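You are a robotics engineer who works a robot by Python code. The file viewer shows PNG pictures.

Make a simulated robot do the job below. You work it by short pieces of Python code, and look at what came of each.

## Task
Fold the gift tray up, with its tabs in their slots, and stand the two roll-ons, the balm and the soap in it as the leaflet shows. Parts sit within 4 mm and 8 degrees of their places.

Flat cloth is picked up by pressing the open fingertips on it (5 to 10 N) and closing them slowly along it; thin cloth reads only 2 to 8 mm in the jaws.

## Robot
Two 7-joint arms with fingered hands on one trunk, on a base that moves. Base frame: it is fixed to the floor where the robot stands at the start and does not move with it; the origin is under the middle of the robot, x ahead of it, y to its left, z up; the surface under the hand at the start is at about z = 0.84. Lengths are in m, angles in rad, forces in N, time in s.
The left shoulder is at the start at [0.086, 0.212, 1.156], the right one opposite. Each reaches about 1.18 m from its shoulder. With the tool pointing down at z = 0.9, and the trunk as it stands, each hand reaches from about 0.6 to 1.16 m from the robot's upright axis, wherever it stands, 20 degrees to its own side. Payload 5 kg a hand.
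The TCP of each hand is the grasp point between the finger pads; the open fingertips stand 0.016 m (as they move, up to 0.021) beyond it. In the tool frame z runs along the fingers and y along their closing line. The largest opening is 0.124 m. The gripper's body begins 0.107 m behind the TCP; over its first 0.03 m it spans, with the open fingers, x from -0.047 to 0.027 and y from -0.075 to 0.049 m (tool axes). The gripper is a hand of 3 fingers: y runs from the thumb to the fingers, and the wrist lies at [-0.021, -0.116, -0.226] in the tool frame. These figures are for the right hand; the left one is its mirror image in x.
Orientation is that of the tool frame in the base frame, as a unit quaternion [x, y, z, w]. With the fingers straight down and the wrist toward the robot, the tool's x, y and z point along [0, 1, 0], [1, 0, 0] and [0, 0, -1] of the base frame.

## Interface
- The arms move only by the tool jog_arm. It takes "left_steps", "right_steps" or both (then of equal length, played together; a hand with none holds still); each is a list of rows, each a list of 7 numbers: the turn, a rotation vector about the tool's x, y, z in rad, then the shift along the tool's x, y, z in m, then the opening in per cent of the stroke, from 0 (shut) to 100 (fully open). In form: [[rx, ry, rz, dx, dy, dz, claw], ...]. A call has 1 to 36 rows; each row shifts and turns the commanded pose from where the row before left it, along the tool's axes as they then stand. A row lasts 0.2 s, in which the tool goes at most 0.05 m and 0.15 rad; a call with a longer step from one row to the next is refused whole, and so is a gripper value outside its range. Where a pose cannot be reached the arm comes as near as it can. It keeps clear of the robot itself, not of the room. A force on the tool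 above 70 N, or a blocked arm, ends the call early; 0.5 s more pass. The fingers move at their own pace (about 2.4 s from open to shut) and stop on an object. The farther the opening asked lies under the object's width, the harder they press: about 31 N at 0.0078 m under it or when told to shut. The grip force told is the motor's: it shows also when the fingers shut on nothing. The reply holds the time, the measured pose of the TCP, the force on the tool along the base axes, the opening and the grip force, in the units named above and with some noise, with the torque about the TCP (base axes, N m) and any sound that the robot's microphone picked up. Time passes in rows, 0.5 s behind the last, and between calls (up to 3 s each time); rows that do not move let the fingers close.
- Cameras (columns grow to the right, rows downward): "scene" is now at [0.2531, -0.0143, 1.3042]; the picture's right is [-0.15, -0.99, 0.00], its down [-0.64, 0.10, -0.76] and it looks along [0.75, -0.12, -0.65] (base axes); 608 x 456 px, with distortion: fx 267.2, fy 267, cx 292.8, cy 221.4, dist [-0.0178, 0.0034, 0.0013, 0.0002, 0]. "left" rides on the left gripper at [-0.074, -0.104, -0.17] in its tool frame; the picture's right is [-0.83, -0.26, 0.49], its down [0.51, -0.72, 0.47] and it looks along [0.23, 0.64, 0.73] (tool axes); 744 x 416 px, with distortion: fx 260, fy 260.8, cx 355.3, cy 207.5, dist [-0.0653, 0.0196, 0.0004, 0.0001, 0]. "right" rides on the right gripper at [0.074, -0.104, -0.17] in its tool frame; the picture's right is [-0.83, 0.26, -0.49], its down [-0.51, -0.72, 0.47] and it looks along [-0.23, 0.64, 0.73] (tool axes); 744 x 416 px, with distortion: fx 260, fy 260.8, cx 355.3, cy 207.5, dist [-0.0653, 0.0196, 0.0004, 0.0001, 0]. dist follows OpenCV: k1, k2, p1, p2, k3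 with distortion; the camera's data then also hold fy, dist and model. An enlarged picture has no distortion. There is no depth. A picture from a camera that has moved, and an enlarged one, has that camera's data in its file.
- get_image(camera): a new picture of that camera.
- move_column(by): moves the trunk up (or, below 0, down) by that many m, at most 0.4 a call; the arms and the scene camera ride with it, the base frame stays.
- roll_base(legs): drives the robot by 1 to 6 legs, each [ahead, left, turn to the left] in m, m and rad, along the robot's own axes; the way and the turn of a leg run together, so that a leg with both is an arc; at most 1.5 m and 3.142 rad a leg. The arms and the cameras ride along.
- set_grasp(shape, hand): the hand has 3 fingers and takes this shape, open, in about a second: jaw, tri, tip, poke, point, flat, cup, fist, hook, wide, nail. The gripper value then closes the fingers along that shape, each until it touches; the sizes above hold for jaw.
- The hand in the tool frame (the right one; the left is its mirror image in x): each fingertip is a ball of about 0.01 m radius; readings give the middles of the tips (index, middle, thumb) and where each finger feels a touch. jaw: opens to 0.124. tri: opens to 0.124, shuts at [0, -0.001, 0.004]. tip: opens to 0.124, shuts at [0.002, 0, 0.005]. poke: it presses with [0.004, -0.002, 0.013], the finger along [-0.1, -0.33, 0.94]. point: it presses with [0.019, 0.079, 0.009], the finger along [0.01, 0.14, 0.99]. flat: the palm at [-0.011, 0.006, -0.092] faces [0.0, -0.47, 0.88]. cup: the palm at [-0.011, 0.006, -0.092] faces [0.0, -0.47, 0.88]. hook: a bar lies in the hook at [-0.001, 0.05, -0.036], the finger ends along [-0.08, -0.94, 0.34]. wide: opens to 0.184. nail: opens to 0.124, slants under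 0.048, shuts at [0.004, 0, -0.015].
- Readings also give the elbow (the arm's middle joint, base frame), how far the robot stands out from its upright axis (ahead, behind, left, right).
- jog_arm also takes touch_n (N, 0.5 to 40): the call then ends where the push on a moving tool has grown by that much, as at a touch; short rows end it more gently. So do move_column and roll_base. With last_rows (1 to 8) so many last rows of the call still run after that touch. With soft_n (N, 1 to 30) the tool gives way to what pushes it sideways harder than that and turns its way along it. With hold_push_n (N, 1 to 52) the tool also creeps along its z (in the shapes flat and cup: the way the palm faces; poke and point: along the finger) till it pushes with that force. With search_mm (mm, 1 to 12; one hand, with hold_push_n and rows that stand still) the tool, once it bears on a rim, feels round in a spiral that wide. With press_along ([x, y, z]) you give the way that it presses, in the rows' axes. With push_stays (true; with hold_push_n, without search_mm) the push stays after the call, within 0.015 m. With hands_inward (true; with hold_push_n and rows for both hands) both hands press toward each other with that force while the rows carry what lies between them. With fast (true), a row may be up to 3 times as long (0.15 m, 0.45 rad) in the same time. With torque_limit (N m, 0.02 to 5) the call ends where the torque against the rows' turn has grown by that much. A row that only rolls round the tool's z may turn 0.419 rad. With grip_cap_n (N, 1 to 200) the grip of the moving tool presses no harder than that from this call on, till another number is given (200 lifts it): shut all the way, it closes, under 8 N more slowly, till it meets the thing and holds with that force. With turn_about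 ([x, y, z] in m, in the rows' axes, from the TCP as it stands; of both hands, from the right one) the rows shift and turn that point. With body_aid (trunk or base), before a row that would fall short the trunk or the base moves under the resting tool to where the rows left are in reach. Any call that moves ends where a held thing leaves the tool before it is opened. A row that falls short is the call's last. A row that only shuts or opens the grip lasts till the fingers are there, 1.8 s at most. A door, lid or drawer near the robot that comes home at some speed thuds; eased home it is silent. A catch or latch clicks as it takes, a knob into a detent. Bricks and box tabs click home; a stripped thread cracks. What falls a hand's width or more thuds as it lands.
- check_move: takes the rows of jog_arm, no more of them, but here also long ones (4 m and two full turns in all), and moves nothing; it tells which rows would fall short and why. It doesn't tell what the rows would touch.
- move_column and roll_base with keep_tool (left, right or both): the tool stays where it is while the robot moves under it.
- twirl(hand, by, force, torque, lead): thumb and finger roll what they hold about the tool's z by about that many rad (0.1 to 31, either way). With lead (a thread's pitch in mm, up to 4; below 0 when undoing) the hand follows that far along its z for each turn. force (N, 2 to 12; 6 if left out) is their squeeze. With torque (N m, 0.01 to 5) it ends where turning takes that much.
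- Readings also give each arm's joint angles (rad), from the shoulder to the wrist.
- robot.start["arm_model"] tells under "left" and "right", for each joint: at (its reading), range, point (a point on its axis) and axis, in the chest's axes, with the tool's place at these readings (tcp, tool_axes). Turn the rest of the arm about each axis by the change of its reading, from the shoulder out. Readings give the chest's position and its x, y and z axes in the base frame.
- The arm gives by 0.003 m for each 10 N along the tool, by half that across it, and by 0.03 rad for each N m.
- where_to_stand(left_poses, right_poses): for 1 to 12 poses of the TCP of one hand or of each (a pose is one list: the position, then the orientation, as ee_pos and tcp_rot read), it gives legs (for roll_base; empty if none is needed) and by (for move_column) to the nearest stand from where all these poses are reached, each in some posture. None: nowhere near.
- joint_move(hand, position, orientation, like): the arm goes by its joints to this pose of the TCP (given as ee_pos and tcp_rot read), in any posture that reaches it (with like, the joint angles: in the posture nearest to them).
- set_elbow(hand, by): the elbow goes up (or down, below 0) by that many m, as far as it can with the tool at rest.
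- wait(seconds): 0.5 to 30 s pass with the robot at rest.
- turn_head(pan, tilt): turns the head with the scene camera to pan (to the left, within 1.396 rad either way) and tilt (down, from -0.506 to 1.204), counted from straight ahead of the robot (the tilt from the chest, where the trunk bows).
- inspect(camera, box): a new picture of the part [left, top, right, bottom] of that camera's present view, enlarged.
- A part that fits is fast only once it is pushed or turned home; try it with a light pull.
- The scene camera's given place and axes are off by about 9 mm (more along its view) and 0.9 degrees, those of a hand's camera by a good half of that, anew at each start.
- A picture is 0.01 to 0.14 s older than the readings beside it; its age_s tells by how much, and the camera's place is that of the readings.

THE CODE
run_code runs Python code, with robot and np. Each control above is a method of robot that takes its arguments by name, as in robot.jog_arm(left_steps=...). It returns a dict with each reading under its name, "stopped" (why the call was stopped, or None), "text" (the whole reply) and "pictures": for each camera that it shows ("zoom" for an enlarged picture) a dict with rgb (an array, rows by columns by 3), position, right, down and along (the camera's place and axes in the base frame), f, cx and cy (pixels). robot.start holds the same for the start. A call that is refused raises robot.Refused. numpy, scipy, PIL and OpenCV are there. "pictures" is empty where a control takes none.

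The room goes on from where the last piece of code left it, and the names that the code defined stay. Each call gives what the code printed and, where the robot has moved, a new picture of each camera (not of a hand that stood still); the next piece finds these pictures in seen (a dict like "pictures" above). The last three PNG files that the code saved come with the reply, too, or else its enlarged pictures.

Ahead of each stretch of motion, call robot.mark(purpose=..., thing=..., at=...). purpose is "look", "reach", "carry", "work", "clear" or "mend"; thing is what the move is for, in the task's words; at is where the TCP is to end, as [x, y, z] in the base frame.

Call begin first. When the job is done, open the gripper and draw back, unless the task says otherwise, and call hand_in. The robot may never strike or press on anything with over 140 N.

Request:
begin()

```text
The code runs in /workdir/runs/start0.
t: 0.0
left_ee_pos: [0.8305, 0.0591, 1.1214]
left_tcp_rot: [0.707, 0.707, 0.0, 0.001]
left_force: [0.1, -0.5, 0.5]
left_wrist_torque: [0.0, 0.01, -0.01]
left_opening: 0.1235
left_grasp_force: 0.1
left_shape: jaw
left_fingertips: [[-0.0095, 0.0709, 0.0047], [0.0154, 0.0708, 0.0055], [0.0001, -0.0718, 0.0022]]
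left_joint angles: [1.925, 0.424, -0.836, 1.676, 0.805, -1.852, 0.84]
left_elbow: [0.5287, 0.3829, 1.084]
right_ee_pos: [0.6518, -0.4989, 1.0669]
right_tcp_rot: [0.707, 0.707, -0.001, 0.0]
right_force: [0.5, -0.2, 0.4]
right_wrist_torque: [0.02, -0.04, 0.01]
right_opening: 0.1236
right_grasp_force: 0.1
right_shape: jaw
right_fingertips: [[0.0095, 0.0712, 0.0028], [-0.0159, 0.0721, 0.0052], [0.0004, -0.0717, 0.0026]]
right_joint angles: [0.555, 1.768, 0.176, 1.995, 1.511, -1.058, 0.522]
right_elbow: [0.1236, -0.6781, 1.2564]
trunk travel left (down, up): [-0.349, 0.215]
robot x, y, heading: [-0.0017, 0.0006, -0.0]
stands out: [0.926, 0.285, 0.478, 0.765]
chest position: [0.0683, -0.0008, 1.1661]
chest axes: [[0.8422, 0.0, -0.5392], [0.0, 1.0, 0.0], [0.5392, 0.0, 0.8422]]
head pan, tilt: [-0.152, 0.703]
at 0 s; pictures: scene, right, left
```

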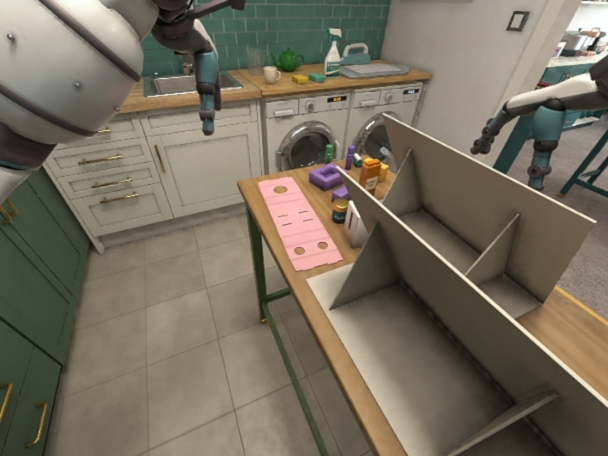

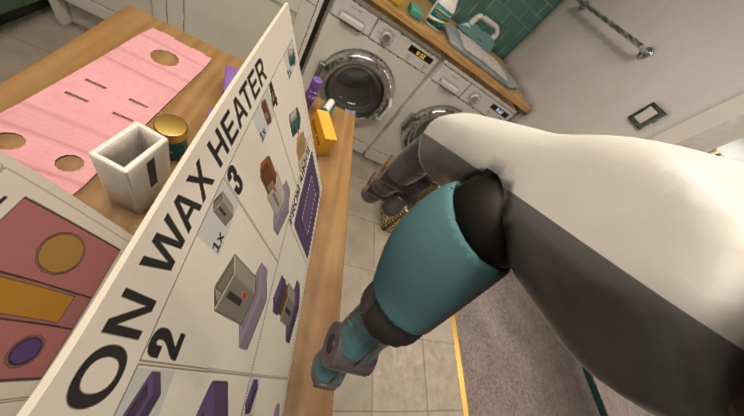

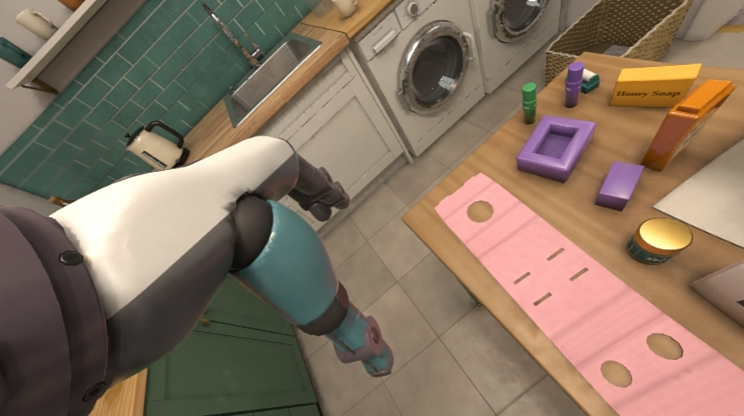

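```python
import os, json
from PIL import Image
print(robot.start.keys())
print(robot.start['text'])
for k,v in robot.start['pictures'].items():
    print(k,{a:(np.round(b,4) if a!='rgb' and not isinstance(b,str) else (b.shape if a=='rgb' else b)) for a,b in v.items()})
print(robot.start['arm_model'])
r=robot.inspect(camera='scene',box=[230,120,420,290])
Image.fromarray(r['pictures']['zoom']['rgb']).save('z1.png')
r=robot.inspect(camera='left',box=[400,30,744,416])
Image.fromarray(r['pictures']['zoom']['rgb']).save('z2.png')
r=robot.inspect(camera='right',box=[0,0,372,416])
Image.fromarray(r['pictures']['zoom']['rgb']).save('z3.png')
print(r.keys(), r['pictures']['zoom'].keys(), r['pictures']['zoom']['rgb'].shape)
```

```text
dict_keys(['stopped', 'text', 't', 'left_ee_pos', 'left_tcp_rot', 'left_force', 'left_wrist_torque', 'left_opening', 'left_grasp_force', 'left_shape', 'left_fingertips', 'left_joint angles', 'left_elbow', 'right_ee_pos', 'right_tcp_rot', 'right_force', 'right_wrist_torque', 'right_opening', 'right_grasp_force', 'right_shape', 'right_fingertips', 'right_joint angles', 'right_elbow', 'trunk travel left (down, up)', 'robot x, y, heading', 'stands out', 'chest position', 'chest axes', 'head pan, tilt', 'pictures', 'arm_model'])
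t: 0.0
left_ee_pos: [0.8305, 0.0591, 1.1214]
left_tcp_rot: [0.707, 0.707, 0.0, 0.001]
left_force: [0.1, -0.5, 0.5]
left_wrist_torque: [0.0, 0.01, -0.01]
left_opening: 0.1235
left_grasp_force: 0.1
left_shape: jaw
left_fingertips: [[-0.0095, 0.0709, 0.0047], [0.0154, 0.0708, 0.0055], [0.0001, -0.0718, 0.0022]]
left_joint angles: [1.925, 0.424, -0.836, 1.676, 0.805, -1.852, 0.84]
left_elbow: [0.5287, 0.3829, 1.084]
right_ee_pos: [0.6518, -0.4989, 1.0669]
right_tcp_rot: [0.707, 0.707, -0.001, 0.0]
right_force: [0.5, -0.2, 0.4]
right_wrist_torque: [0.02, -0.04, 0.01]
right_opening: 0.1236
right_grasp_force: 0.1
right_shape: jaw
right_fingertips: [[0.0095, 0.0712, 0.0028], [-0.0159, 0.0721, 0.0052], [0.0004, -0.0717, 0.0026]]
right_joint angles: [0.555, 1.768, 0.176, 1.995, 1.511, -1.058, 0.522]
right_elbow: [0.1236, -0.6781, 1.2564]
trunk travel left (down, up): [-0.349, 0.215]
robot x, y, heading: [-0.0017, 0.0006, -0.0]
stands out: [0.926, 0.285, 0.478, 0.765]
chest position: [0.0683, -0.0008, 1.1661]
chest axes: [[0.8422, 0.0, -0.5392], [0.0, 1.0, 0.0], [0.5392, 0.0, 0.8422]]
head pan, tilt: [-0.152, 0.703]
scene {'position': array([ 0.2531, -0.0143,  1.3042]), 'right': array([-0.1511, -0.9885,  0.    ]), 'down': array([-0.6388,  0.0976, -0.7632]), 'along': array([ 0.7544, -0.1153, -0.6462]), 'f': np.float64(267.2), 'cx': np.float64(292.8), 'cy': np.float64(221.4), 'fy': np.float64(267.0), 'dist': array([-0.0178,  0.0034,  0.0013,  0.0002,  0.    ]), 'model': 'radial', 'age_s': np.float64(0.096), 'rgb': (456, 608, 3)}
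right {'position': array([ 0.5446, -0.423 ,  1.2378]), 'right': array([ 0.2621, -0.8302,  0.4919]), 'down': array([-0.7212, -0.5072, -0.4718]), 'along': array([ 0.6412, -0.2311, -0.7317]), 'f': np.float64(260.0), 'cx': np.float64(355.3), 'cy': np.float64(207.5), 'fy': np.float64(260.8), 'dist': array([-0.0653,  0.0196,  0.0004,  0.0001,  0.    ]), 'model': 'radial', 'age_s': np.float64(0.085), 'rgb': (416, 744, 3)}
left {'position': array([ 0.7263, -0.0143,  1.2923]), 'right': array([-0.2622, -0.8305, -0.4915]), 'down': array([-0.723 ,  0.5063, -0.4699]), 'along': array([ 0.6391,  0.2322, -0.7333]), 'f': np.float64(260.0), 'cx': np.float64(355.3), 'cy': np.float64(207.5), 'fy': np.float64(260.8), 'dist': array([-0.0653,  0.0196,  0.0004,  0.0001,  0.    ]), 'model': 'radial', 'age_s': np.float64(0.092), 'rgb': (416, 744, 3)}
{'left': {'at': [1.9244, 0.42429, -0.83566, 1.67604, 0.80495, -1.8511, 0.84003], 'range': [[-1.15192, 2.96706], [-0.40143, 2.56563], [-2.56563, 2.56563], [0.03491, 2.51327], [-2.86234, 2.86234], [-2.00713, 2.00713], [-3.00197, 3.00197]], 'point': [[0.02, 0.1279, 0.0], [0.02, 0.2117, 0.0], [0.1427, 0.2708, 0.0453], [0.4309, 0.3844, 0.1774], [0.4566, 0.2955, 0.29], [0.4458, 0.0806, 0.4995], [0.4974, 0.0806, 0.4804]], 'axis': [[0.0, -1.0, 0.0], [-0.3464, 0.0, 0.9381], [-0.8549, -0.4117, -0.3156], [0.516, -0.6112, -0.6002], [0.0358, 0.7155, -0.6977], [-0.2593, -0.6676, -0.6979], [-0.9374, -0.0001, 0.3483]], 'slides': [False, False, False, False, False, False, False], 'tcp': [0.6649, 0.0593, 0.372], 'tool_axes': [[-0.0001, 1.0, -0.0001], [0.8423, 0.0002, 0.539], [0.539, 0.0, -0.8423]]}, 'right': {'at': [0.55571, 1.76854, 0.17558, 1.99474, 1.51215, -1.05767, 0.52185], 'range': [[-1.15192, 2.96706], [-0.40143, 2.56563], [-2.56563, 2.56563], [0.03491, 2.51327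], [-2.86234, 2.86234], [-2.00713, 2.00713], [-3.00197, 3.00197]], 'point': [[0.02, -0.128, 0.0], [0.02, -0.2117, 0.0], [0.0051, -0.3525, 0.0239], [-0.0028, -0.6796, 0.1037], [0.107, -0.6497, 0.1949], [0.324, -0.5192, 0.3563], [0.3755, -0.5192, 0.3372]], 'axis': [[0.0, -1.0, 0.0], [-0.8495, 0.0, -0.5275], [-0.1036, -0.9805, 0.1669], [-0.6577, 0.1934, 0.728], [0.7227, 0.4347, 0.5374], [0.1736, -0.8667, 0.4676], [0.9376, 0.0003, -0.3476]], 'slides': [False, False, False, False, False, False, False], 'tcp': [0.5431, -0.4978, 0.2289], 'tool_axes': [[-0.0004, 1.0, -0.0002], [0.8419, 0.0004, 0.5396], [0.5396, 0.0001, -0.8419]]}}
dict_keys(['stopped', 'text', '0.96 times; it has an f, cx and cy of its own', 'pictures']) dict_keys(['position', 'right', 'down', 'along', 'f', 'cx', 'cy', 'age_s', 'rgb']) (417, 744, 3)
at 0 s; pictures: z1.png, z2.png, z3.png
```

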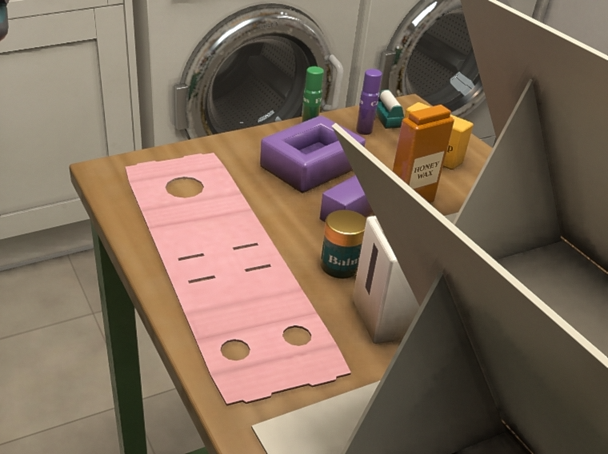

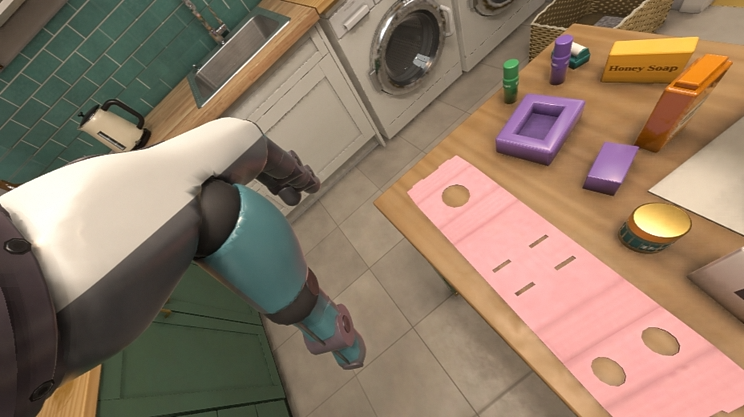

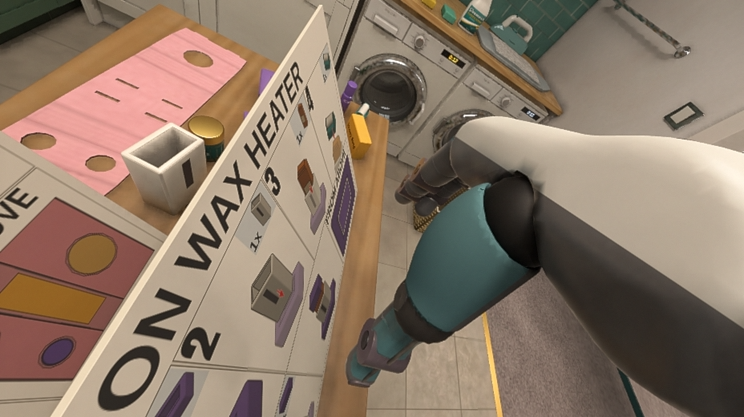

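```python
import cv2
from scipy.spatial.transform import Rotation as Rot
def camR(p): return np.array([p['right'],p['down'],p['along']]).T
def camK(p): return np.array([[p['f'],0,p['cx']],[0,p.get('fy',p['f']),p['cy']],[0,0,1.]])
def camD(p): return np.array(p['dist'],float) if 'dist' in p else np.zeros(5)
def ray(p,uv):
    x=cv2.undistortPointsIter(np.array([[uv]],float),camK(p),camD(p),None,None,(3,100,1e-9))[0,0]
    d=camR(p)@np.array([x[0],x[1],1.]); return d/np.linalg.norm(d)
def hit(p,uv,z):
    d=ray(p,uv); o=np.array(p['position']); return o+d*(z-o[2])/d[2]
def proj(p,X):
    X=np.atleast_2d(np.array(X,float)); Xc=(X-np.array(p['position']))@camR(p)
    uv,_=cv2.projectPoints(Xc,np.zeros(3),np.zeros(3),camK(p),camD(p)); return uv[:,0]
def tri(obs):
    A=np.zeros((3,3));b=np.zeros(3)
    for p,uv in obs:
        d=ray(p,uv);M=np.eye(3)-np.outer(d,d);A+=M;b+=M@np.array(p['position'])
    X=np.linalg.solve(A,b)
    return X,[float(np.linalg.norm(np.cross(X-np.array(p['position']),ray(p,uv)))) for p,uv in obs]
def ortho(p,x0,x1,y0,y1,z,res=0.001):
    xs=np.arange(x1,x0,-res); ys=np.arange(y1,y0,-res)
    X,Y=np.meshgrid(xs,ys,indexing='ij')
    P=np.stack([X.ravel(),Y.ravel(),np.full(X.size,z)],1)
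    Xc=(P-np.array(p['position']))@camR(p)
    x=Xc[:,0]/Xc[:,2];y=Xc[:,1]/Xc[:,2];r2=x*x+y*y;k=camD(p)
    f=1+k[0]*r2+k[1]*r2*r2
    xd=x*f+2*k[2]*x*y+k[3]*(r2+2*x*x); yd=y*f+k[2]*(r2+2*y*y)+2*k[3]*x*y
    K=camK(p);u=K[0,0]*xd+K[0,2];v=K[1,1]*yd+K[1,2]
    u[(Xc[:,2]<0.02)|(r2>5)]=-100
    return cv2.remap(p['rgb'],u.reshape(X.shape).astype('f4'),v.reshape(X.shape).astype('f4'),cv2.INTER_CUBIC)
np.set_printoptions(precision=4,suppress=True,linewidth=160)
S0=robot.start['pictures']
print(tri([(S0['scene'],(280.5,189)),(S0['left'],(480,211)),(S0['right'],(165,58))]))
print(tri([(S0['scene'],(299.5,250.5)),(S0['left'],(617,373)),(S0['right'],(8,141))]))
print(tri([(S0['scene'],(322.5,245.5)),(S0['left'],(664,346)),(S0['right'],(69,163))]))
print(tri([(S0['scene'],(238,181)),(S0['left'],(402,217)),(S0['right'],(131,6))]))
print('edge',hit(S0['scene'],(375,455),0.84),hit(S0['scene'],(607,320),0.84),hit(S0['left'],(584,51),.84),hit(S0['right'],(355,110),.84))
ims=[ortho(S0[c],0.0,1.4,-0.8,0.3,0.84,0.002) for c in ['scene','left','right']]
Image.fromarray(np.hstack(ims)).save('o.png')
```

```text
(array([ 0.957 , -0.0862,  0.8435]), [0.004726208198663345, 0.0038159737661415003, 0.003358562893355238])
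(array([ 0.6877, -0.0989,  0.8426]), [0.0034929232971344115, 0.0056154528604054725, 0.003045670003558856])
(array([ 0.6972, -0.1569,  0.8411]), [0.0033195784634053324, 0.004991843173404206, 0.0026274549495225808])
(array([1.0347, 0.0454, 0.8382]), [0.005847460402799822, 0.00515772395331341, 0.005358873177906459])
edge [ 0.3035 -0.1325  0.84  ] [ 0.4198 -0.6433  0.84  ] [ 1.1595 -0.4498  0.84  ] [ 1.1999 -0.4508  0.84  ]
at 0 s; pictures: o.png
```

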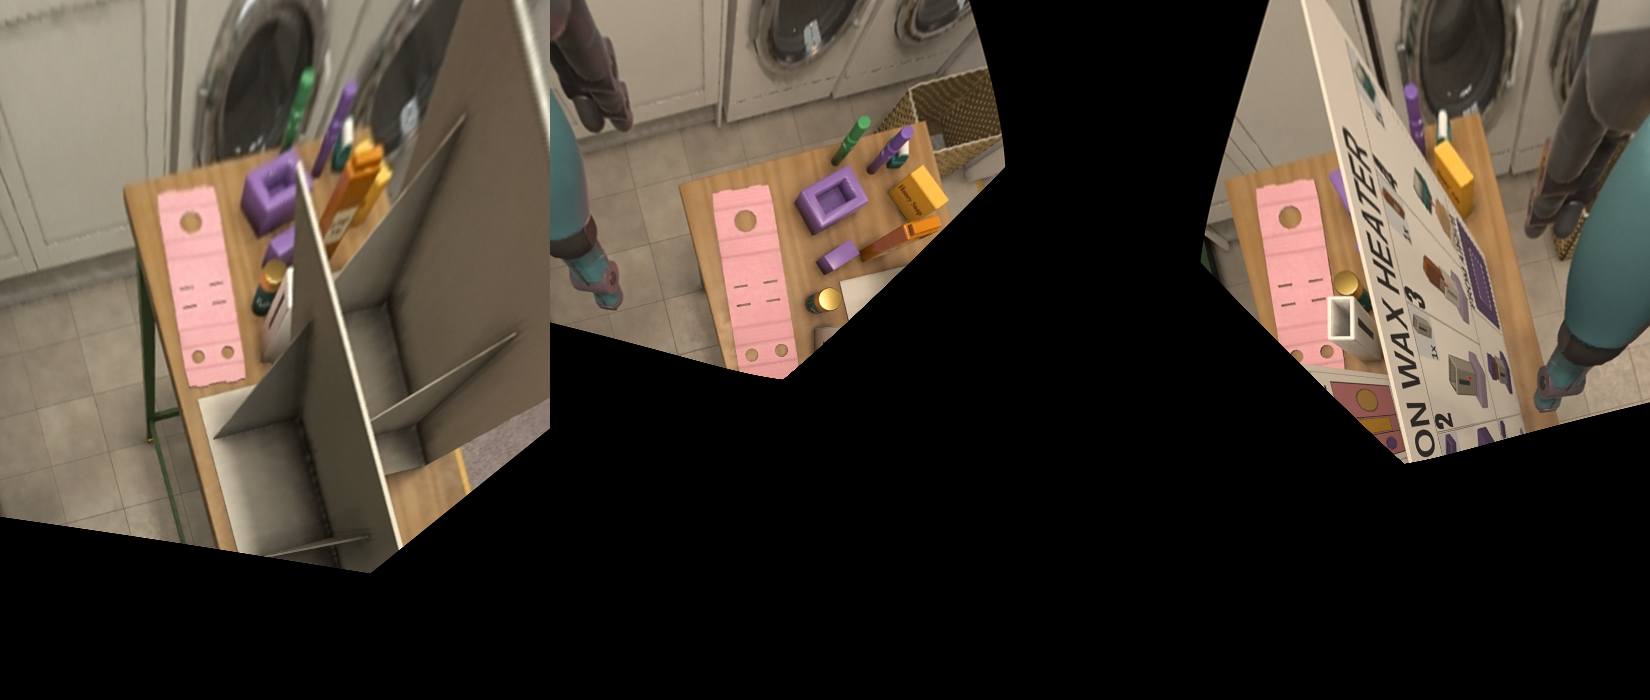

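```python
robot.mark(purpose='look',thing='leaflet and table',at=[0.6518,-0.4989,1.0669])
r=robot.turn_head(pan=-1.25,tilt=0.85)
print(r['text'])
print(r['pictures'].keys())
```

```text
t: 1.7
left_ee_pos: [0.8305, 0.0591, 1.1214]
left_tcp_rot: [0.707, 0.707, 0.0, 0.001]
left_force: [0.1, -0.5, 0.0]
left_wrist_torque: [-0.02, -0.03, 0.04]
left_opening: 0.1235
left_grasp_force: 0.1
left_shape: jaw
left_fingertips: [[-0.0095, 0.0709, 0.0047], [0.0154, 0.0708, 0.0055], [0.0001, -0.0718, 0.0022]]
left_joint angles: [1.925, 0.424, -0.836, 1.676, 0.805, -1.852, 0.84]
left_elbow: [0.5287, 0.3829, 1.084]
right_ee_pos: [0.6518, -0.4989, 1.0669]
right_tcp_rot: [0.707, 0.707, -0.001, 0.0]
right_force: [0.7, 0.6, 0.3]
right_wrist_torque: [-0.02, 0.0, 0.0]
right_opening: 0.1235
right_grasp_force: 0.0
right_shape: jaw
right_fingertips: [[0.0095, 0.0712, 0.0028], [-0.0159, 0.0721, 0.0052], [0.0004, -0.0717, 0.0026]]
right_joint angles: [0.555, 1.768, 0.176, 1.995, 1.511, -1.058, 0.522]
right_elbow: [0.1236, -0.6781, 1.2564]
trunk travel left (down, up): [-0.349, 0.215]
robot x, y, heading: [-0.0017, 0.0006, -0.0]
stands out: [0.926, 0.285, 0.478, 0.765]
chest position: [0.0683, -0.0008, 1.1661]
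chest axes: [[0.8422, 0.0, -0.5392], [0.0, 1.0, 0.0], [0.5392, 0.0, 0.8422]]
head pan, tilt: [-1.248, 0.85]
dict_keys([])
at 2 s; pictures: scene
```

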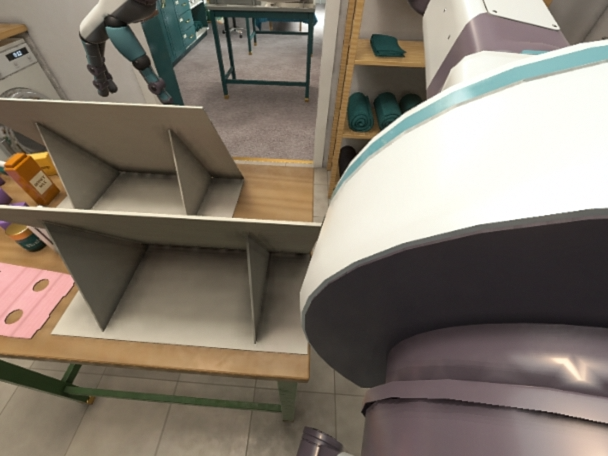

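```python
P1=seen['scene']
print({a:b for a,b in P1.items() if a!='rgb'})
for uv in [(309,379),(313,167),(240,165),(0,350),(53,333),(306,354),(243,178)]:
    print(uv,hit(P1,uv,0.84))
for uv in [(288,420),(88,404),(313,167),(180,160),(330,168),(330,200)]:
    print('floor',uv,hit(P1,uv,0.0))
# board tops
print('wax board near top',tri([(P1,(202,107)),(S0['scene'],(596,222))]))
print('wax board far top',tri([(S0['right'],(286,3)),(S0['scene'],(383,114))]))
print(hit(S0['scene'],(337,168),1.06),hit(P1,(0,207),1.06),hit(P1,(320,224),1.06))
Image.fromarray(np.hstack([ortho(P1,-1.0,1.6,-2.5,0.5,0.0,0.004),ortho(S0['scene'],-0.5,2.1,-1.5,1.5,0.0,0.004)])).save('o.png')
```

```text
{'position': array([ 0.1871, -0.0822,  1.2909]), 'right': array([-0.9483, -0.3175,  0.    ]), 'down': array([-0.2384,  0.712 , -0.6605]), 'along': array([ 0.2097, -0.6263, -0.7508]), 'f': 267.2, 'cx': 292.8, 'cy': 221.4, 'fy': 267.0, 'dist': array([-0.0178,  0.0034,  0.0013,  0.0002,  0.    ]), 'model': 'radial', 'age_s': 0.096}
(309, 379) [ 0.1914 -0.1706  0.84  ]
(313, 167) [ 0.3237 -0.6646  0.84  ]
(240, 165) [ 0.5178 -0.6093  0.84  ]
(0, 350) [ 0.6709 -0.0503  0.84  ]
(53, 333) [ 0.6127 -0.0982  0.84  ]
(306, 354) [ 0.2055 -0.2023  0.84  ]
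(243, 178) [ 0.4854 -0.561   0.84  ]
floor (288, 420) [ 0.2375 -0.1732  0.    ]
floor (88, 404) [1.0228 0.0388 0.    ]
floor (313, 167) [ 0.5781 -1.7495  0.    ]
floor (180, 160) [ 1.6273 -1.4991  0.    ]
floor (330, 168) [ 0.4486 -1.7797  0.    ]
floor (330, 200) [ 0.366  -1.4283  0.    ]
wax board near top (array([ 0.428 , -0.3937,  1.112 ]), [0.002730854522200947, 0.002730854522200733])
wax board far top (array([ 0.8464, -0.3149,  1.1039]), [0.007276657709056412, 0.007276657709056507])
[ 0.6776 -0.1622  1.06  ] [ 0.6017 -0.1833  1.06  ] [ 0.2209 -0.2809  1.06  ]
at 2 s; pictures: o.png
```

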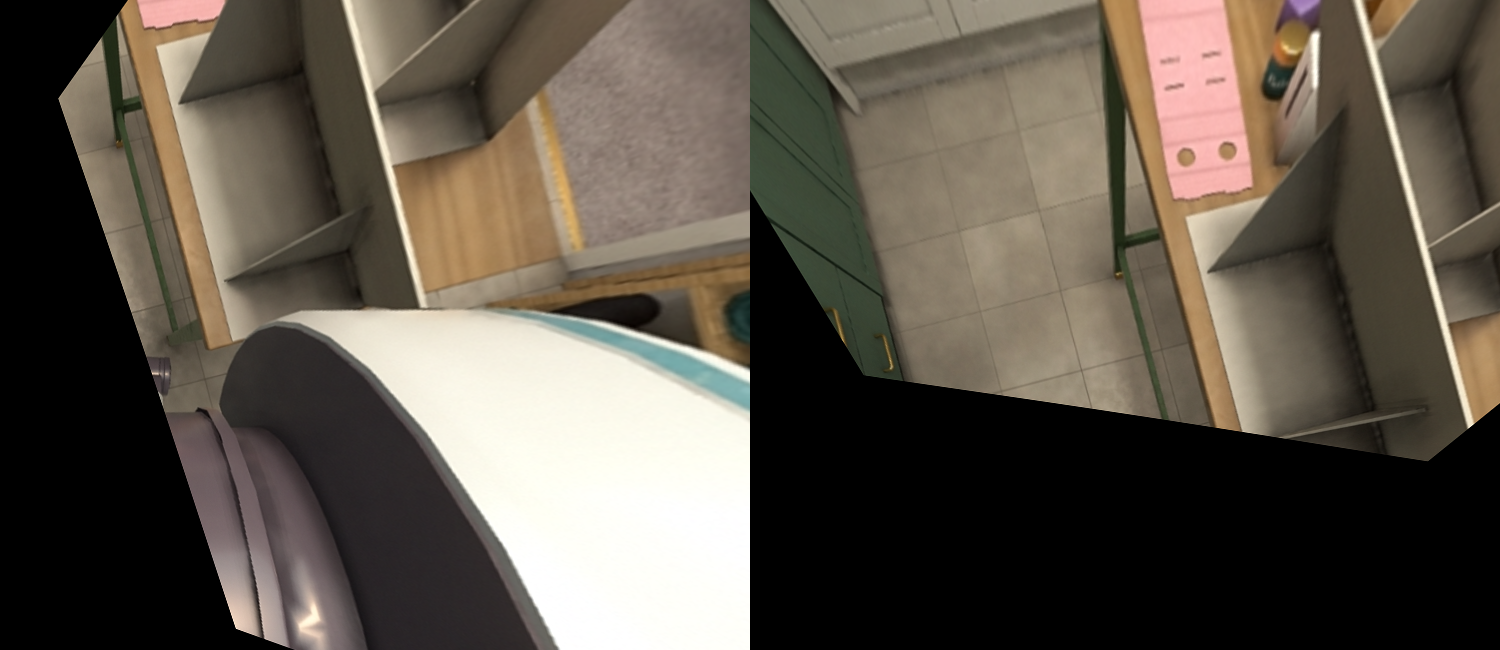

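```python
from scipy.spatial.transform import Slerp
ST=dict(robot.start)
def upd(r):
    for k,v in r.items():
        if k not in('pictures','text'): ST[k]=v
    return r
upd(r)
TH=0.25; A0=np.array([0.191,-0.171,0]); RT=Rot.from_euler('z',TH)
def T2B(u,v,z): return A0+RT.apply([u,v,z])
def B2T(p): return RT.inv().apply(np.array(p)-A0)
RD=Rot.from_matrix(np.array([[0,1,0],[1,0,0],[0,0,-1.]]).T)
def Rz(a): return Rot.from_euler('z',a)
def pose(h): return np.array(ST[h+'_ee_pos']),Rot.from_quat(ST[h+'_tcp_rot'])
def rows_from(poses,p0,R0):
    rows=[];p,R=p0,R0
    for (q,Q,c) in poses:
        rows.append([*map(float,(R.inv()*Q).as_rotvec()),*map(float,R.inv().apply(q-p)),float(np.clip(c,0,100))]);p,R=q,Q
    return rows
def plan(p0,R0,c0,wps,v=0.04,w=0.12,n=None,ease=True,rnd=0.0):
    # wps: (pos,Rot,claw); returns evenly timed poses along the polyline, corners rounded
    P=[p0]+[np.array(a[0],float) for a in wps];Q=[R0]+[a[1] for a in wps];C=[c0]+[a[2] for a in wps]
    d=[max(np.linalg.norm(P[i+1]-P[i])/v,(Q[i].inv()*Q[i+1]).magnitude()/w,1e-3) for i in range(len(wps))]
    s=np.r_[0,np.cumsum(d)]
    if n is None: n=int(np.ceil(s[-1]))+(2 if ease else 0)
    wt=np.ones(n)
    if ease and n>=5: wt[0]=wt[-1]=0.35; wt[1]=wt[-2]=0.75
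    elif ease and n>=3: wt[0]=wt[-1]=0.55
    t=np.cumsum(wt)/wt.sum()*s[-1]; t[-1]=s[-1]; t=np.minimum(t,s[-1])
    sl=Slerp(s,Rot.concatenate(Q));P=np.array(P)
    f=lambda x:np.array([np.interp(x,s,P[:,k]) for k in range(3)])
    out=[]
    for x in t:
        h=min(rnd,x,s[-1]-x)
        pp=np.mean([f(y) for y in np.linspace(x-h,x+h,7)],0)
        out.append((pp,sl(x),np.interp(x,s,C)))
    return out
CL={'left':100.,'right':100.}
def mkrows(h,wps,**k):
    p,R=pose(h); return rows_from(plan(p,R,CL[h],wps,**k),p,R)
def brief(r,hs=('left','right')):
    print('t',r.get('t'),'stopped:',r.get('stopped'))
    for h in hs:
        print(' ',h,np.array(r[h+'_ee_pos']),'q',np.array(r[h+'_tcp_rot']),'F',r[h+'_force'],'T',r[h+'_wrist_torque'],'open',r[h+'_opening'],'grip',r[h+'_grasp_force'])
    known=set(robot.start.keys())
    for k,v in r.items():
        if k not in known: print('  *',k,':',v)
def jog(left=None,right=None,**k):
    a={}
    if left is not None:a['left_steps']=left
    if right is not None:a['right_steps']=right
    r=upd(robot.jog_arm(**a,**k))
    if left is not None:CL['left']=left[-1][6]
    if right is not None:CL['right']=right[-1][6]
    brief(r,[h for h,x in(('left',left),('right',right)) if x is not None]);return r
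def handcam(h,p,R):
    s=1 if h=='right' else -1
    c=dict(S0[h]);p0=np.array(robot.start[h+'_ee_pos']);R0=Rot.from_quat(robot.start[h+'_tcp_rot'])
    D=R*R0.inv()
    c['position']=p+D.apply(np.array(S0[h]['position'])-p0)
    for k in('right','down','along'):c[k]=D.apply(np.array(S0[h][k]))
    return c
print(B2T(hit(S0['scene'],(337,168),1.11)),B2T(hit(P1,(320,224),1.11)),B2T(hit(P1,(0,207),1.11)))
cor=[T2B(0.0,-0.09,1.11),T2B(0.45,-0.09,1.11),T2B(0.45,-0.265,.84),T2B(0.0,-0.265,.84)]
for (u,v,z,yaw,tilt) in [(0.2,-0.3,1.22,0.25,0),(0.25,-0.28,1.22,0.9,0),(0.3,-0.26,1.22,1.2,0),(0.3,-0.24,1.2,1.5,0),(0.33,-0.24,1.22,1.8,0),(0.28,-0.28,1.22,0.9,-0.3)]:
    p=T2B(u,v,z);R=Rz(yaw)*RD*Rot.from_rotvec([tilt,0,0])
    c=handcam('right',p,R)
    print((u,v,z,yaw,tilt),B2T(c['position']),np.round(proj(c,cor)).tolist())
    rr=robot.check_move(right_steps=mkrows('right',[(pose('right')[0]+[0,0,0.12],RD,100),(p,R,100)]))
    print(rr['text'][:400])
```

```text
[ 0.3969 -0.061   1.11  ] [ 0.0053 -0.0704  1.11  ] [ 0.3133 -0.0701  1.11  ]
(0.2, -0.3, 1.22, 0.25, 0) [ 0.0926 -0.2243  1.3909] [[-572.0, 656.0], [257.0, 86.0], [297.0, 217.0], [173.0, 451.0]]
every row is in reach
right fingertips at the last pose, as now bent (base frame): [[0.524, -0.385, 1.215], [0.531, -0.409, 1.214], [0.388, -0.429, 1.217]]
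(0.25, -0.28, 1.22, 0.9, 0) [ 0.1187 -0.2848  1.3909] [[-150.0, 210.0], [355.0, 140.0], [337.0, 273.0], [83.0, 415.0]]
every row is in reach
right fingertips at the last pose, as now bent (base frame): [[0.538, -0.318, 1.215], [0.558, -0.333, 1.214], [0.456, -0.436, 1.217]]
(0.3, -0.26, 1.22, 1.2, 0) [ 0.176  -0.3034  1.3909] [[-112.0, 134.0], [374.0, 174.0], [331.0, 309.0], [24.0, 386.0]]
every row is in reach
right fingertips at the last pose, as now bent (base frame): [[0.562, -0.278, 1.216], [0.586, -0.286, 1.215], [0.518, -0.415, 1.217]]
(0.3, -0.24, 1.2, 1.5, 0) [ 0.1943 -0.3181  1.3709] [[36.0, 82.0], [412.0, 205.0], [336.0, 340.0], [39.0, 324.0]]
every row is in reach
right fingertips at the last pose, as now bent (base frame): [[0.535, -0.257, 1.196], [0.56, -0.258, 1.195], [0.534, -0.4, 1.198]]
(0.33, -0.24, 1.22, 1.8, 0) [ 0.2521 -0.3458  1.3909] [[125.0, 64.0], [411.0, 234.0], [312.0, 359.0], [66.0, 257.0]]
every row is in reach
right fingertips at the last pose, as now bent (base frame): [[0.543, -0.254, 1.216], [0.568, -0.247, 1.215], [0.585, -0.391, 1.218]]
(0.28, -0.28, 1.22, 0.9, -0.3) [ 0.1123 -0.3124  1.3515] [[-1590.0, 278.0], [318.0, 181.0], [304.0, 331.0], [-436.0, 888.0]]
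every row is in reach
right fingertips at the last pose, as now bent (base frame): [[0.566, -0.313, 1.237], [0.586, -0.327, 1.236], [0.488, -0.426, 1.196]]
at 2 s; pictures: scene
```

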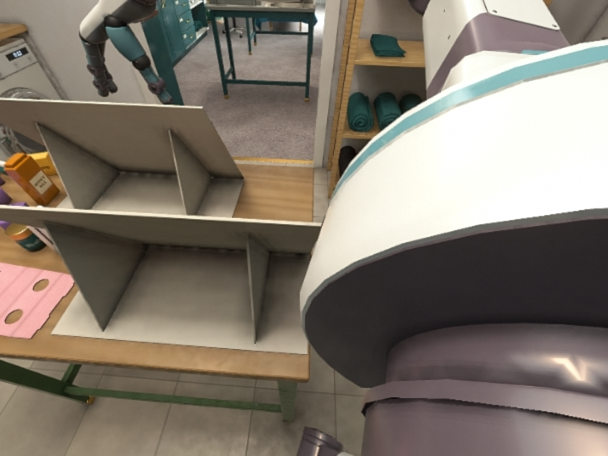

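```python
p=T2B(0.34,-0.215,1.2);R=Rz(1.5)*RD
p0,R0=pose('right')
rows=mkrows('right',[(p0+[0,0.01,0.12],Rz(0.45)*RD,100),(p,R,100)],rnd=2)
print(len(rows),robot.check_move(right_steps=rows)['text'][:100])
robot.mark(purpose='look',thing='gift tray leaflet',at=p.tolist())
r=jog(right=rows)
```

```text
15 every row is in reach
right fingertips at the last pose, as now bent (base frame): [[0.568, -0.223, 
t 5.2 stopped: None
  right [ 0.5716 -0.2933  1.2001] q [0.037 0.999 0.002 0.   ] F [-0.3, 0.7, 0.3] T [0.01, 0.01, 0.03] open 0.1235 grip 0.1
  * right joints allow a turn about the tool's z of : [3.665, -2.094]
at 5 s; pictures: scene, right
```

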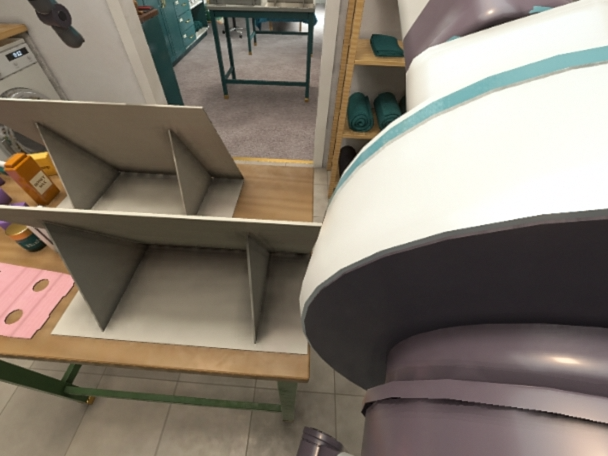

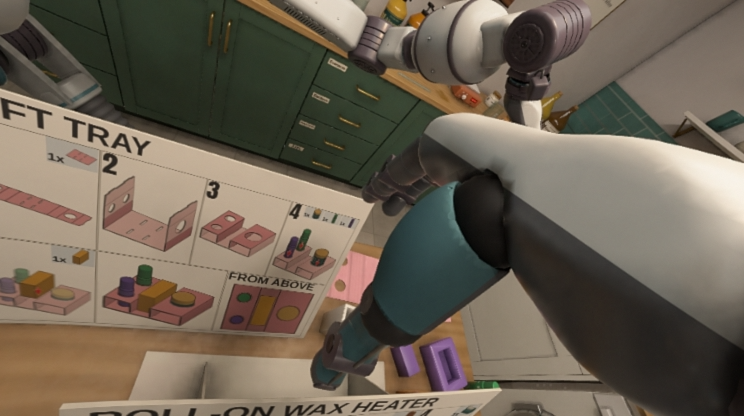

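```python
P2=seen['right']
def zoom(cam,box,name=None,scale=1):
    r=robot.inspect(camera=cam,box=[int(b) for b in box]);z=r['pictures']['zoom']
    if name:
        im=Image.fromarray(z['rgb'])
        if scale!=1: im=im.resize((int(im.width*scale),int(im.height*scale)),Image.LANCZOS)
        im.save(name)
    return z
Z=[zoom('right',b) for b in ([0,130,110,240],[95,145,215,265],[190,170,290,275],[262,190,366,290],[0,232,110,330],[95,240,225,335],[215,262,325,345],[0,90,370,345])]
Image.fromarray(np.vstack([np.hstack([Z[0]['rgb'],Z[1]['rgb']]),np.hstack([Z[2]['rgb'],Z[3]['rgb']])])).save('a.png')
Image.fromarray(np.vstack([np.hstack([Z[4]['rgb'],Z[5]['rgb']]),np.hstack([Z[6]['rgb'],Z[7]['rgb']])])).save('b.png')
```

```text
at 5 s; pictures: a.png, b.png
```

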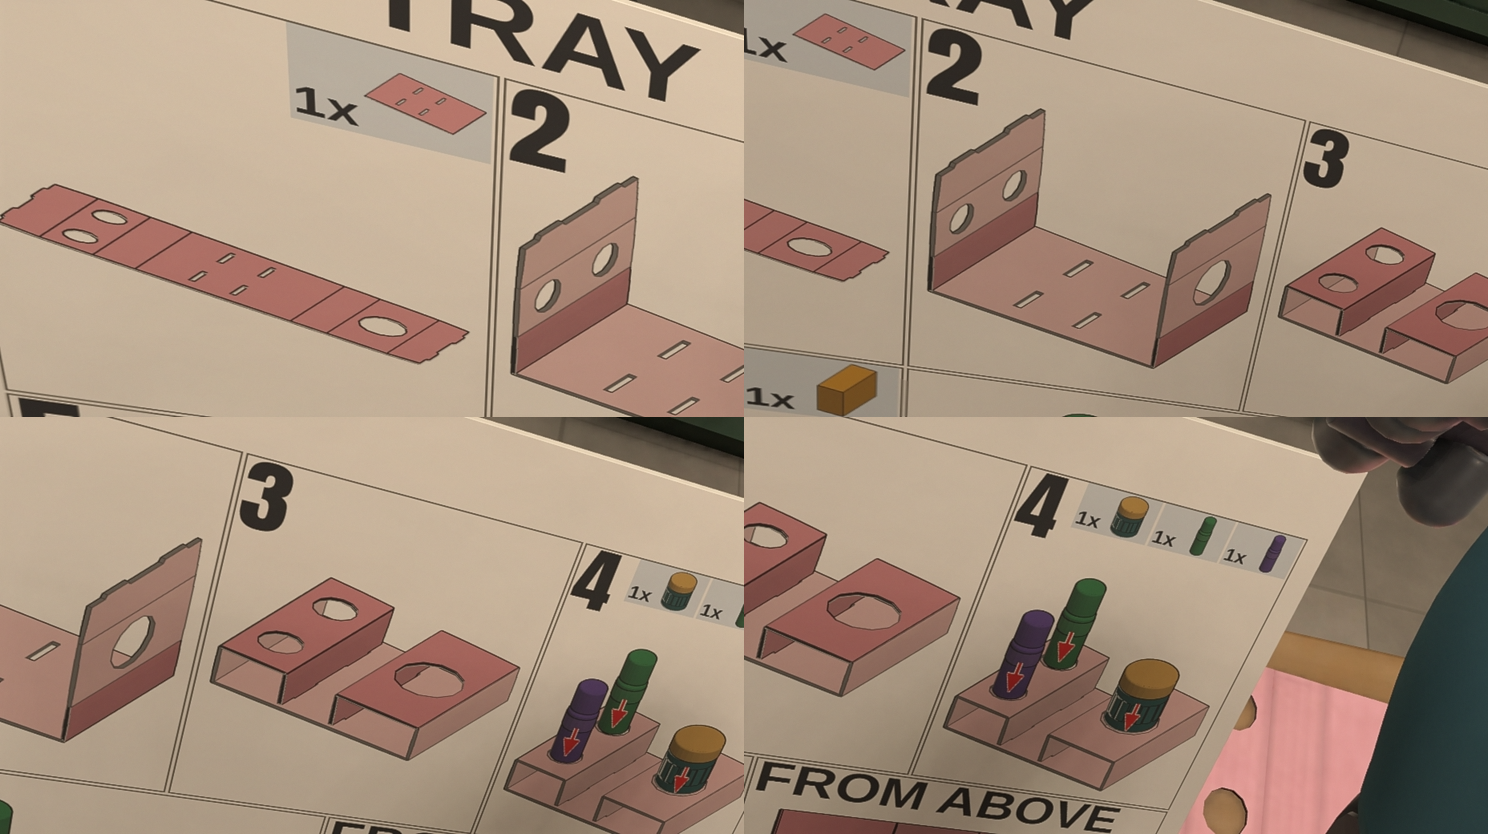

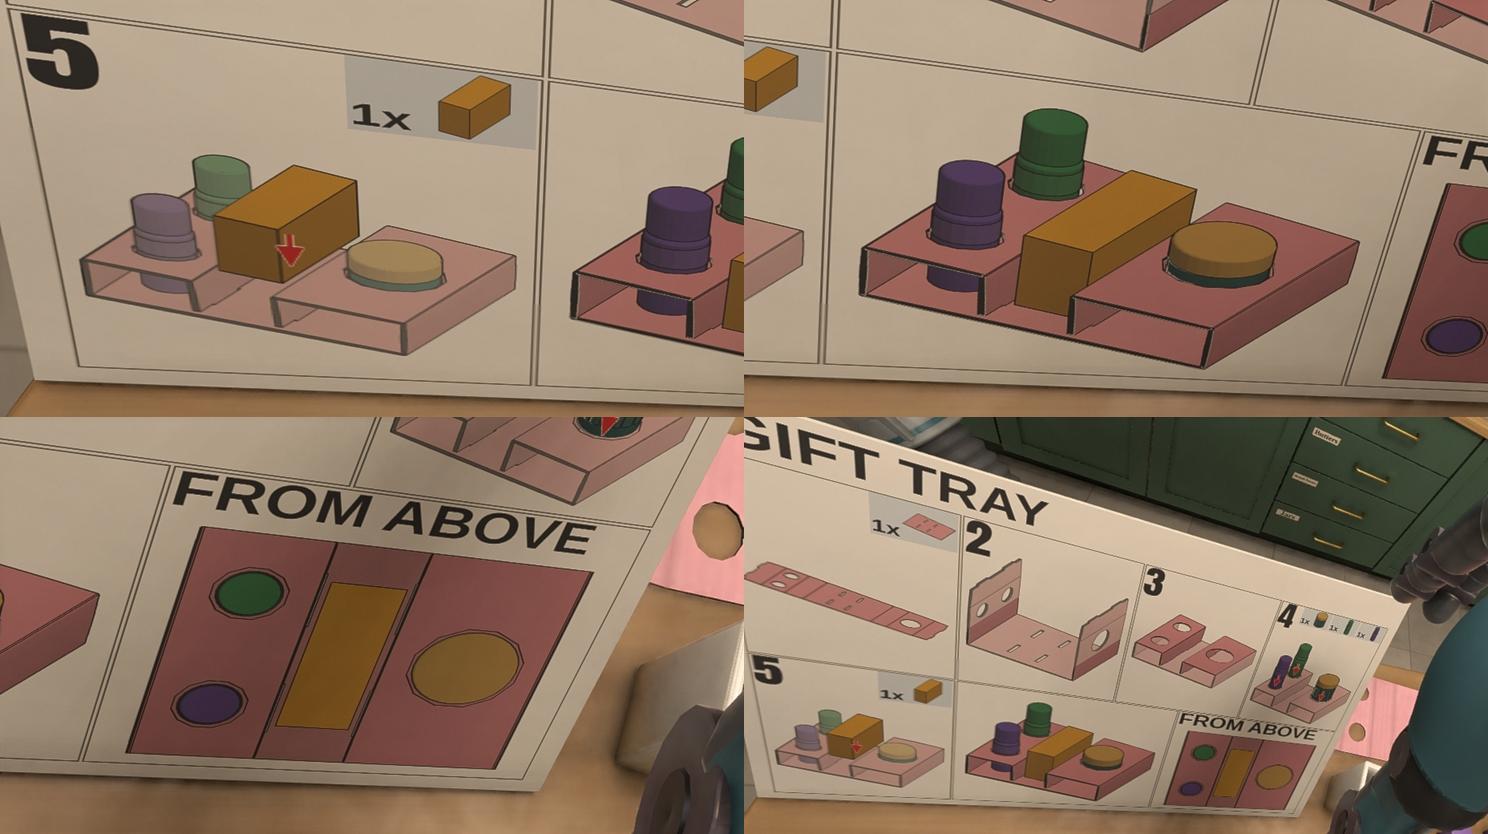

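```python
LF=Z[6]
src=np.float32([[201,110],[593,154],[498,352],[127,335]])
Hm=cv2.getPerspectiveTransform(src,np.float32([[50,50],[850,50],[850,650],[50,650]]))
Image.fromarray(cv2.warpPerspective(LF['rgb'],Hm,(900,700))).save('c.png')
ZL=[zoom('left',b) for b in ([425,160,545,260],[495,230,615,330],[560,300,744,416],[430,160,744,416],[505,50,625,130],[600,50,744,170],[615,200,705,280],[505,100,660,220])]
Image.fromarray(np.vstack([np.hstack([ZL[0]['rgb'],ZL[1]['rgb']]),np.hstack([ZL[2]['rgb'],ZL[3]['rgb']])])).save('a.png')
Image.fromarray(np.vstack([np.hstack([ZL[4]['rgb'],ZL[5]['rgb']]),np.hstack([ZL[6]['rgb'],ZL[7]['rgb']])])).save('b.png')
```

```text
at 5 s; pictures: c.png, a.png, b.png
```

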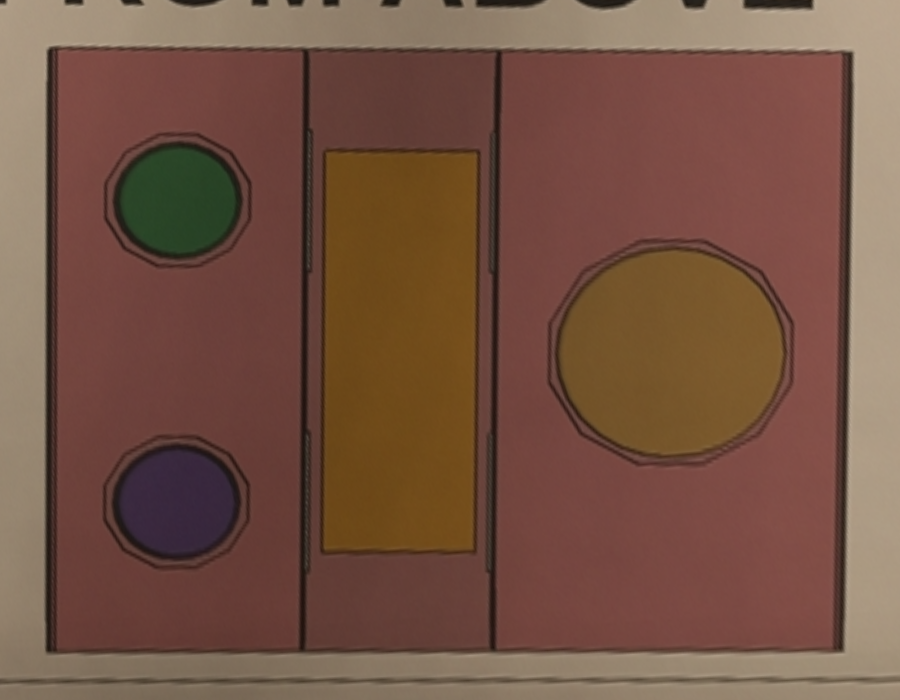

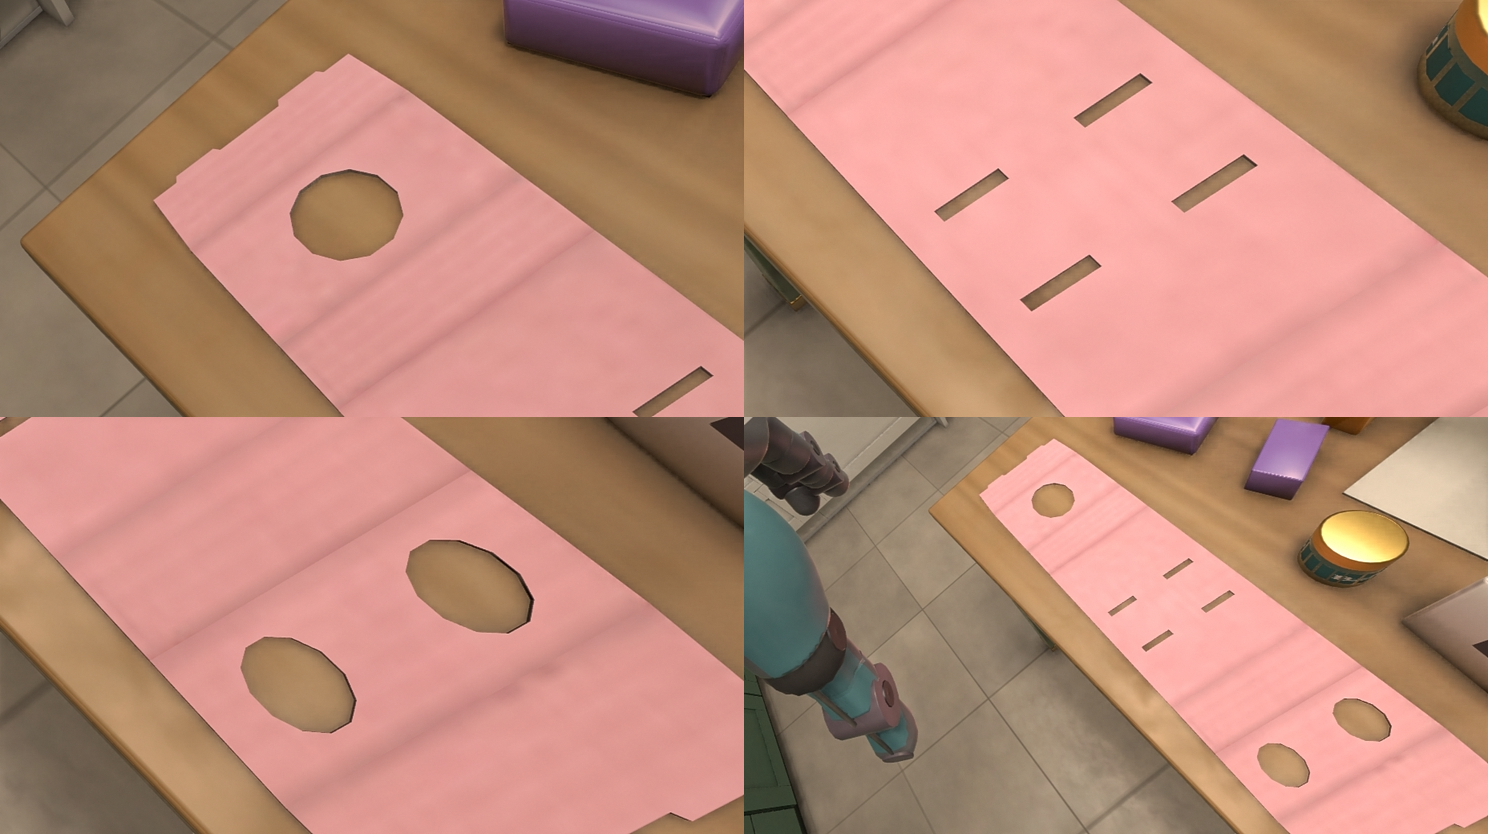

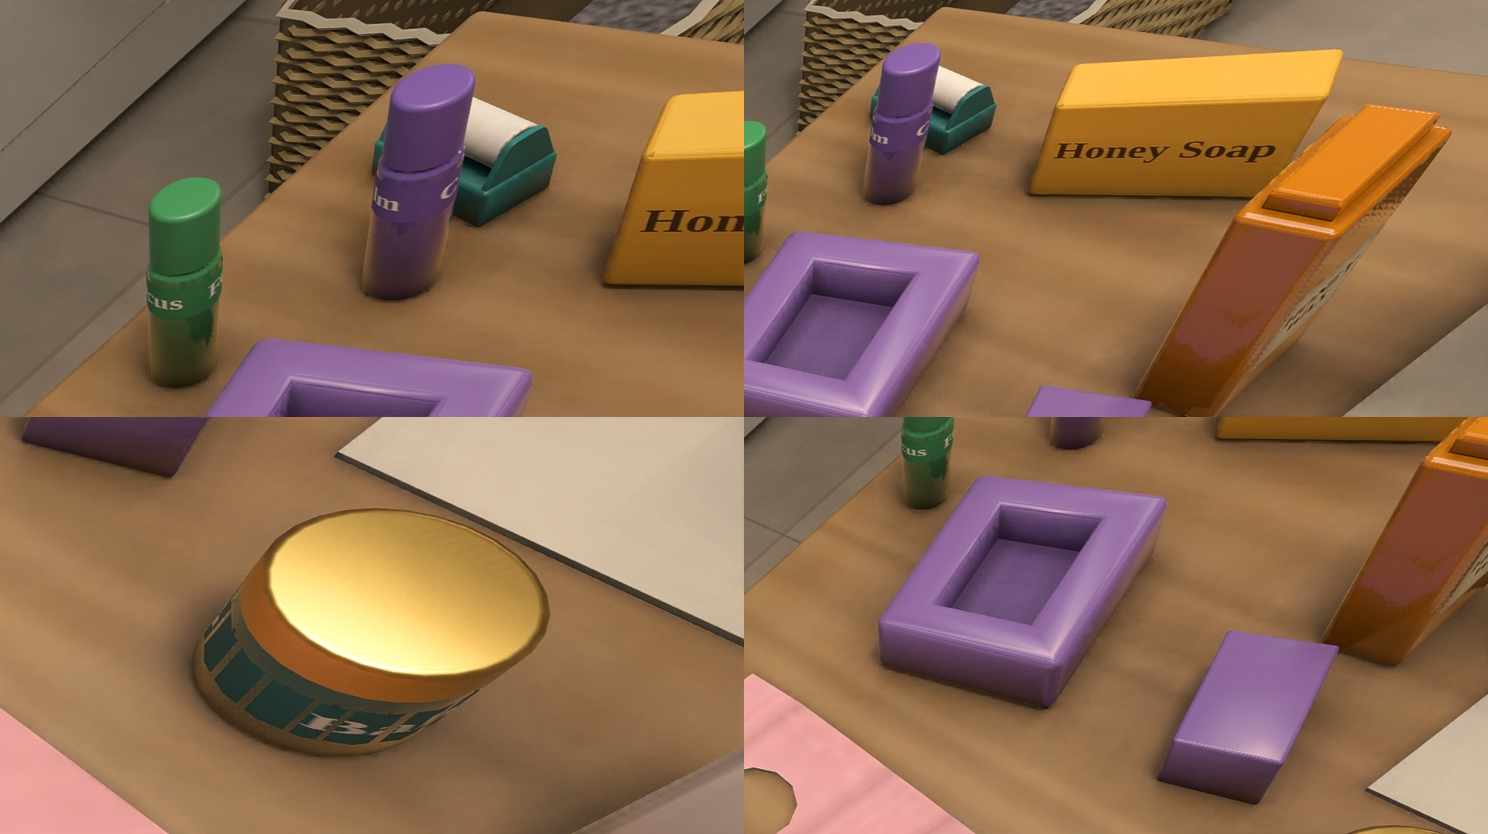

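```python
def remap_pts(p,P):
    sh=P.shape[:2];P=P.reshape(-1,3)
    Xc=(P-np.array(p['position']))@camR(p)
    x=Xc[:,0]/Xc[:,2];y=Xc[:,1]/Xc[:,2];r2=x*x+y*y;k=camD(p)
    f=1+k[0]*r2+k[1]*r2*r2
    xd=x*f+2*k[2]*x*y+k[3]*(r2+2*x*x); yd=y*f+k[2]*(r2+2*y*y)+2*k[3]*x*y
    K=camK(p);u=K[0,0]*xd+K[0,2];v=K[1,1]*yd+K[1,2]
    u[(Xc[:,2]<0.02)|(r2>6)]=-100
    return cv2.remap(p['rgb'],u.reshape(sh).astype('f4'),v.reshape(sh).astype('f4'),cv2.INTER_CUBIC)
def orthoF(ps,O,ang,u0,u1,v0,v1,z,res=0.0004,grid=0.01,lab=5):
    us=np.arange(u0,u1,res);vs=np.arange(v1,v0,-res)
    U,V=np.meshgrid(us,vs)
    P=np.array([O[0],O[1],0])+Rz(ang).apply(np.stack([U.ravel(),V.ravel(),np.full(U.size,z)],1))
    P=P.reshape(U.shape+(3,));out=np.zeros(U.shape+(3,),np.uint8)
    for p in (ps if isinstance(ps,list) else [ps]):
        im=remap_pts(p,P);m=cv2.erode((im.sum(2)>0).astype('u1'),np.ones((5,5)))>0;out[m]=im[m]
    if grid:
        for i in range(int(np.ceil(u0/grid)),int(u1/grid)+1):
            x=int(round((i*grid-u0)/res));cv2.line(out,(x,0),(x,14 if i%lab==0 else 7),(0,255,255),1)
            if i%lab==0:cv2.putText(out,'%.2f'%(i*grid),(x-15,26),0,0.4,(0,255,255),1)
        for i in range(int(np.ceil(v0/grid)),int(v1/grid)+1):
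            y=int(round((v1-i*grid)/res));cv2.line(out,(0,y),(14 if i%lab==0 else 7,y),(0,255,255),1)
            if i%lab==0:cv2.putText(out,'%.2f'%(i*grid),(16,y+4),0,0.4,(0,255,255),1)
    return out
def save(im,n): Image.fromarray(im).save(n)
im=orthoF([S0['left'],ZL[3],ZL[0],ZL[1],ZL[2]],A0,TH,0.40,0.90,-0.2,0.02,0.841,res=0.0003125)
save(im,'a.png')
g=im[:,:,1].astype(float);g=np.clip((g-130)*5,0,255).astype('u1');save(g,'b.png')
save(orthoF([S0['right']],A0,TH,0.40,0.90,-0.2,0.02,0.841,res=0.0003125),'c.png')
```

```text
at 5 s; pictures: a.png, b.png, c.png
```

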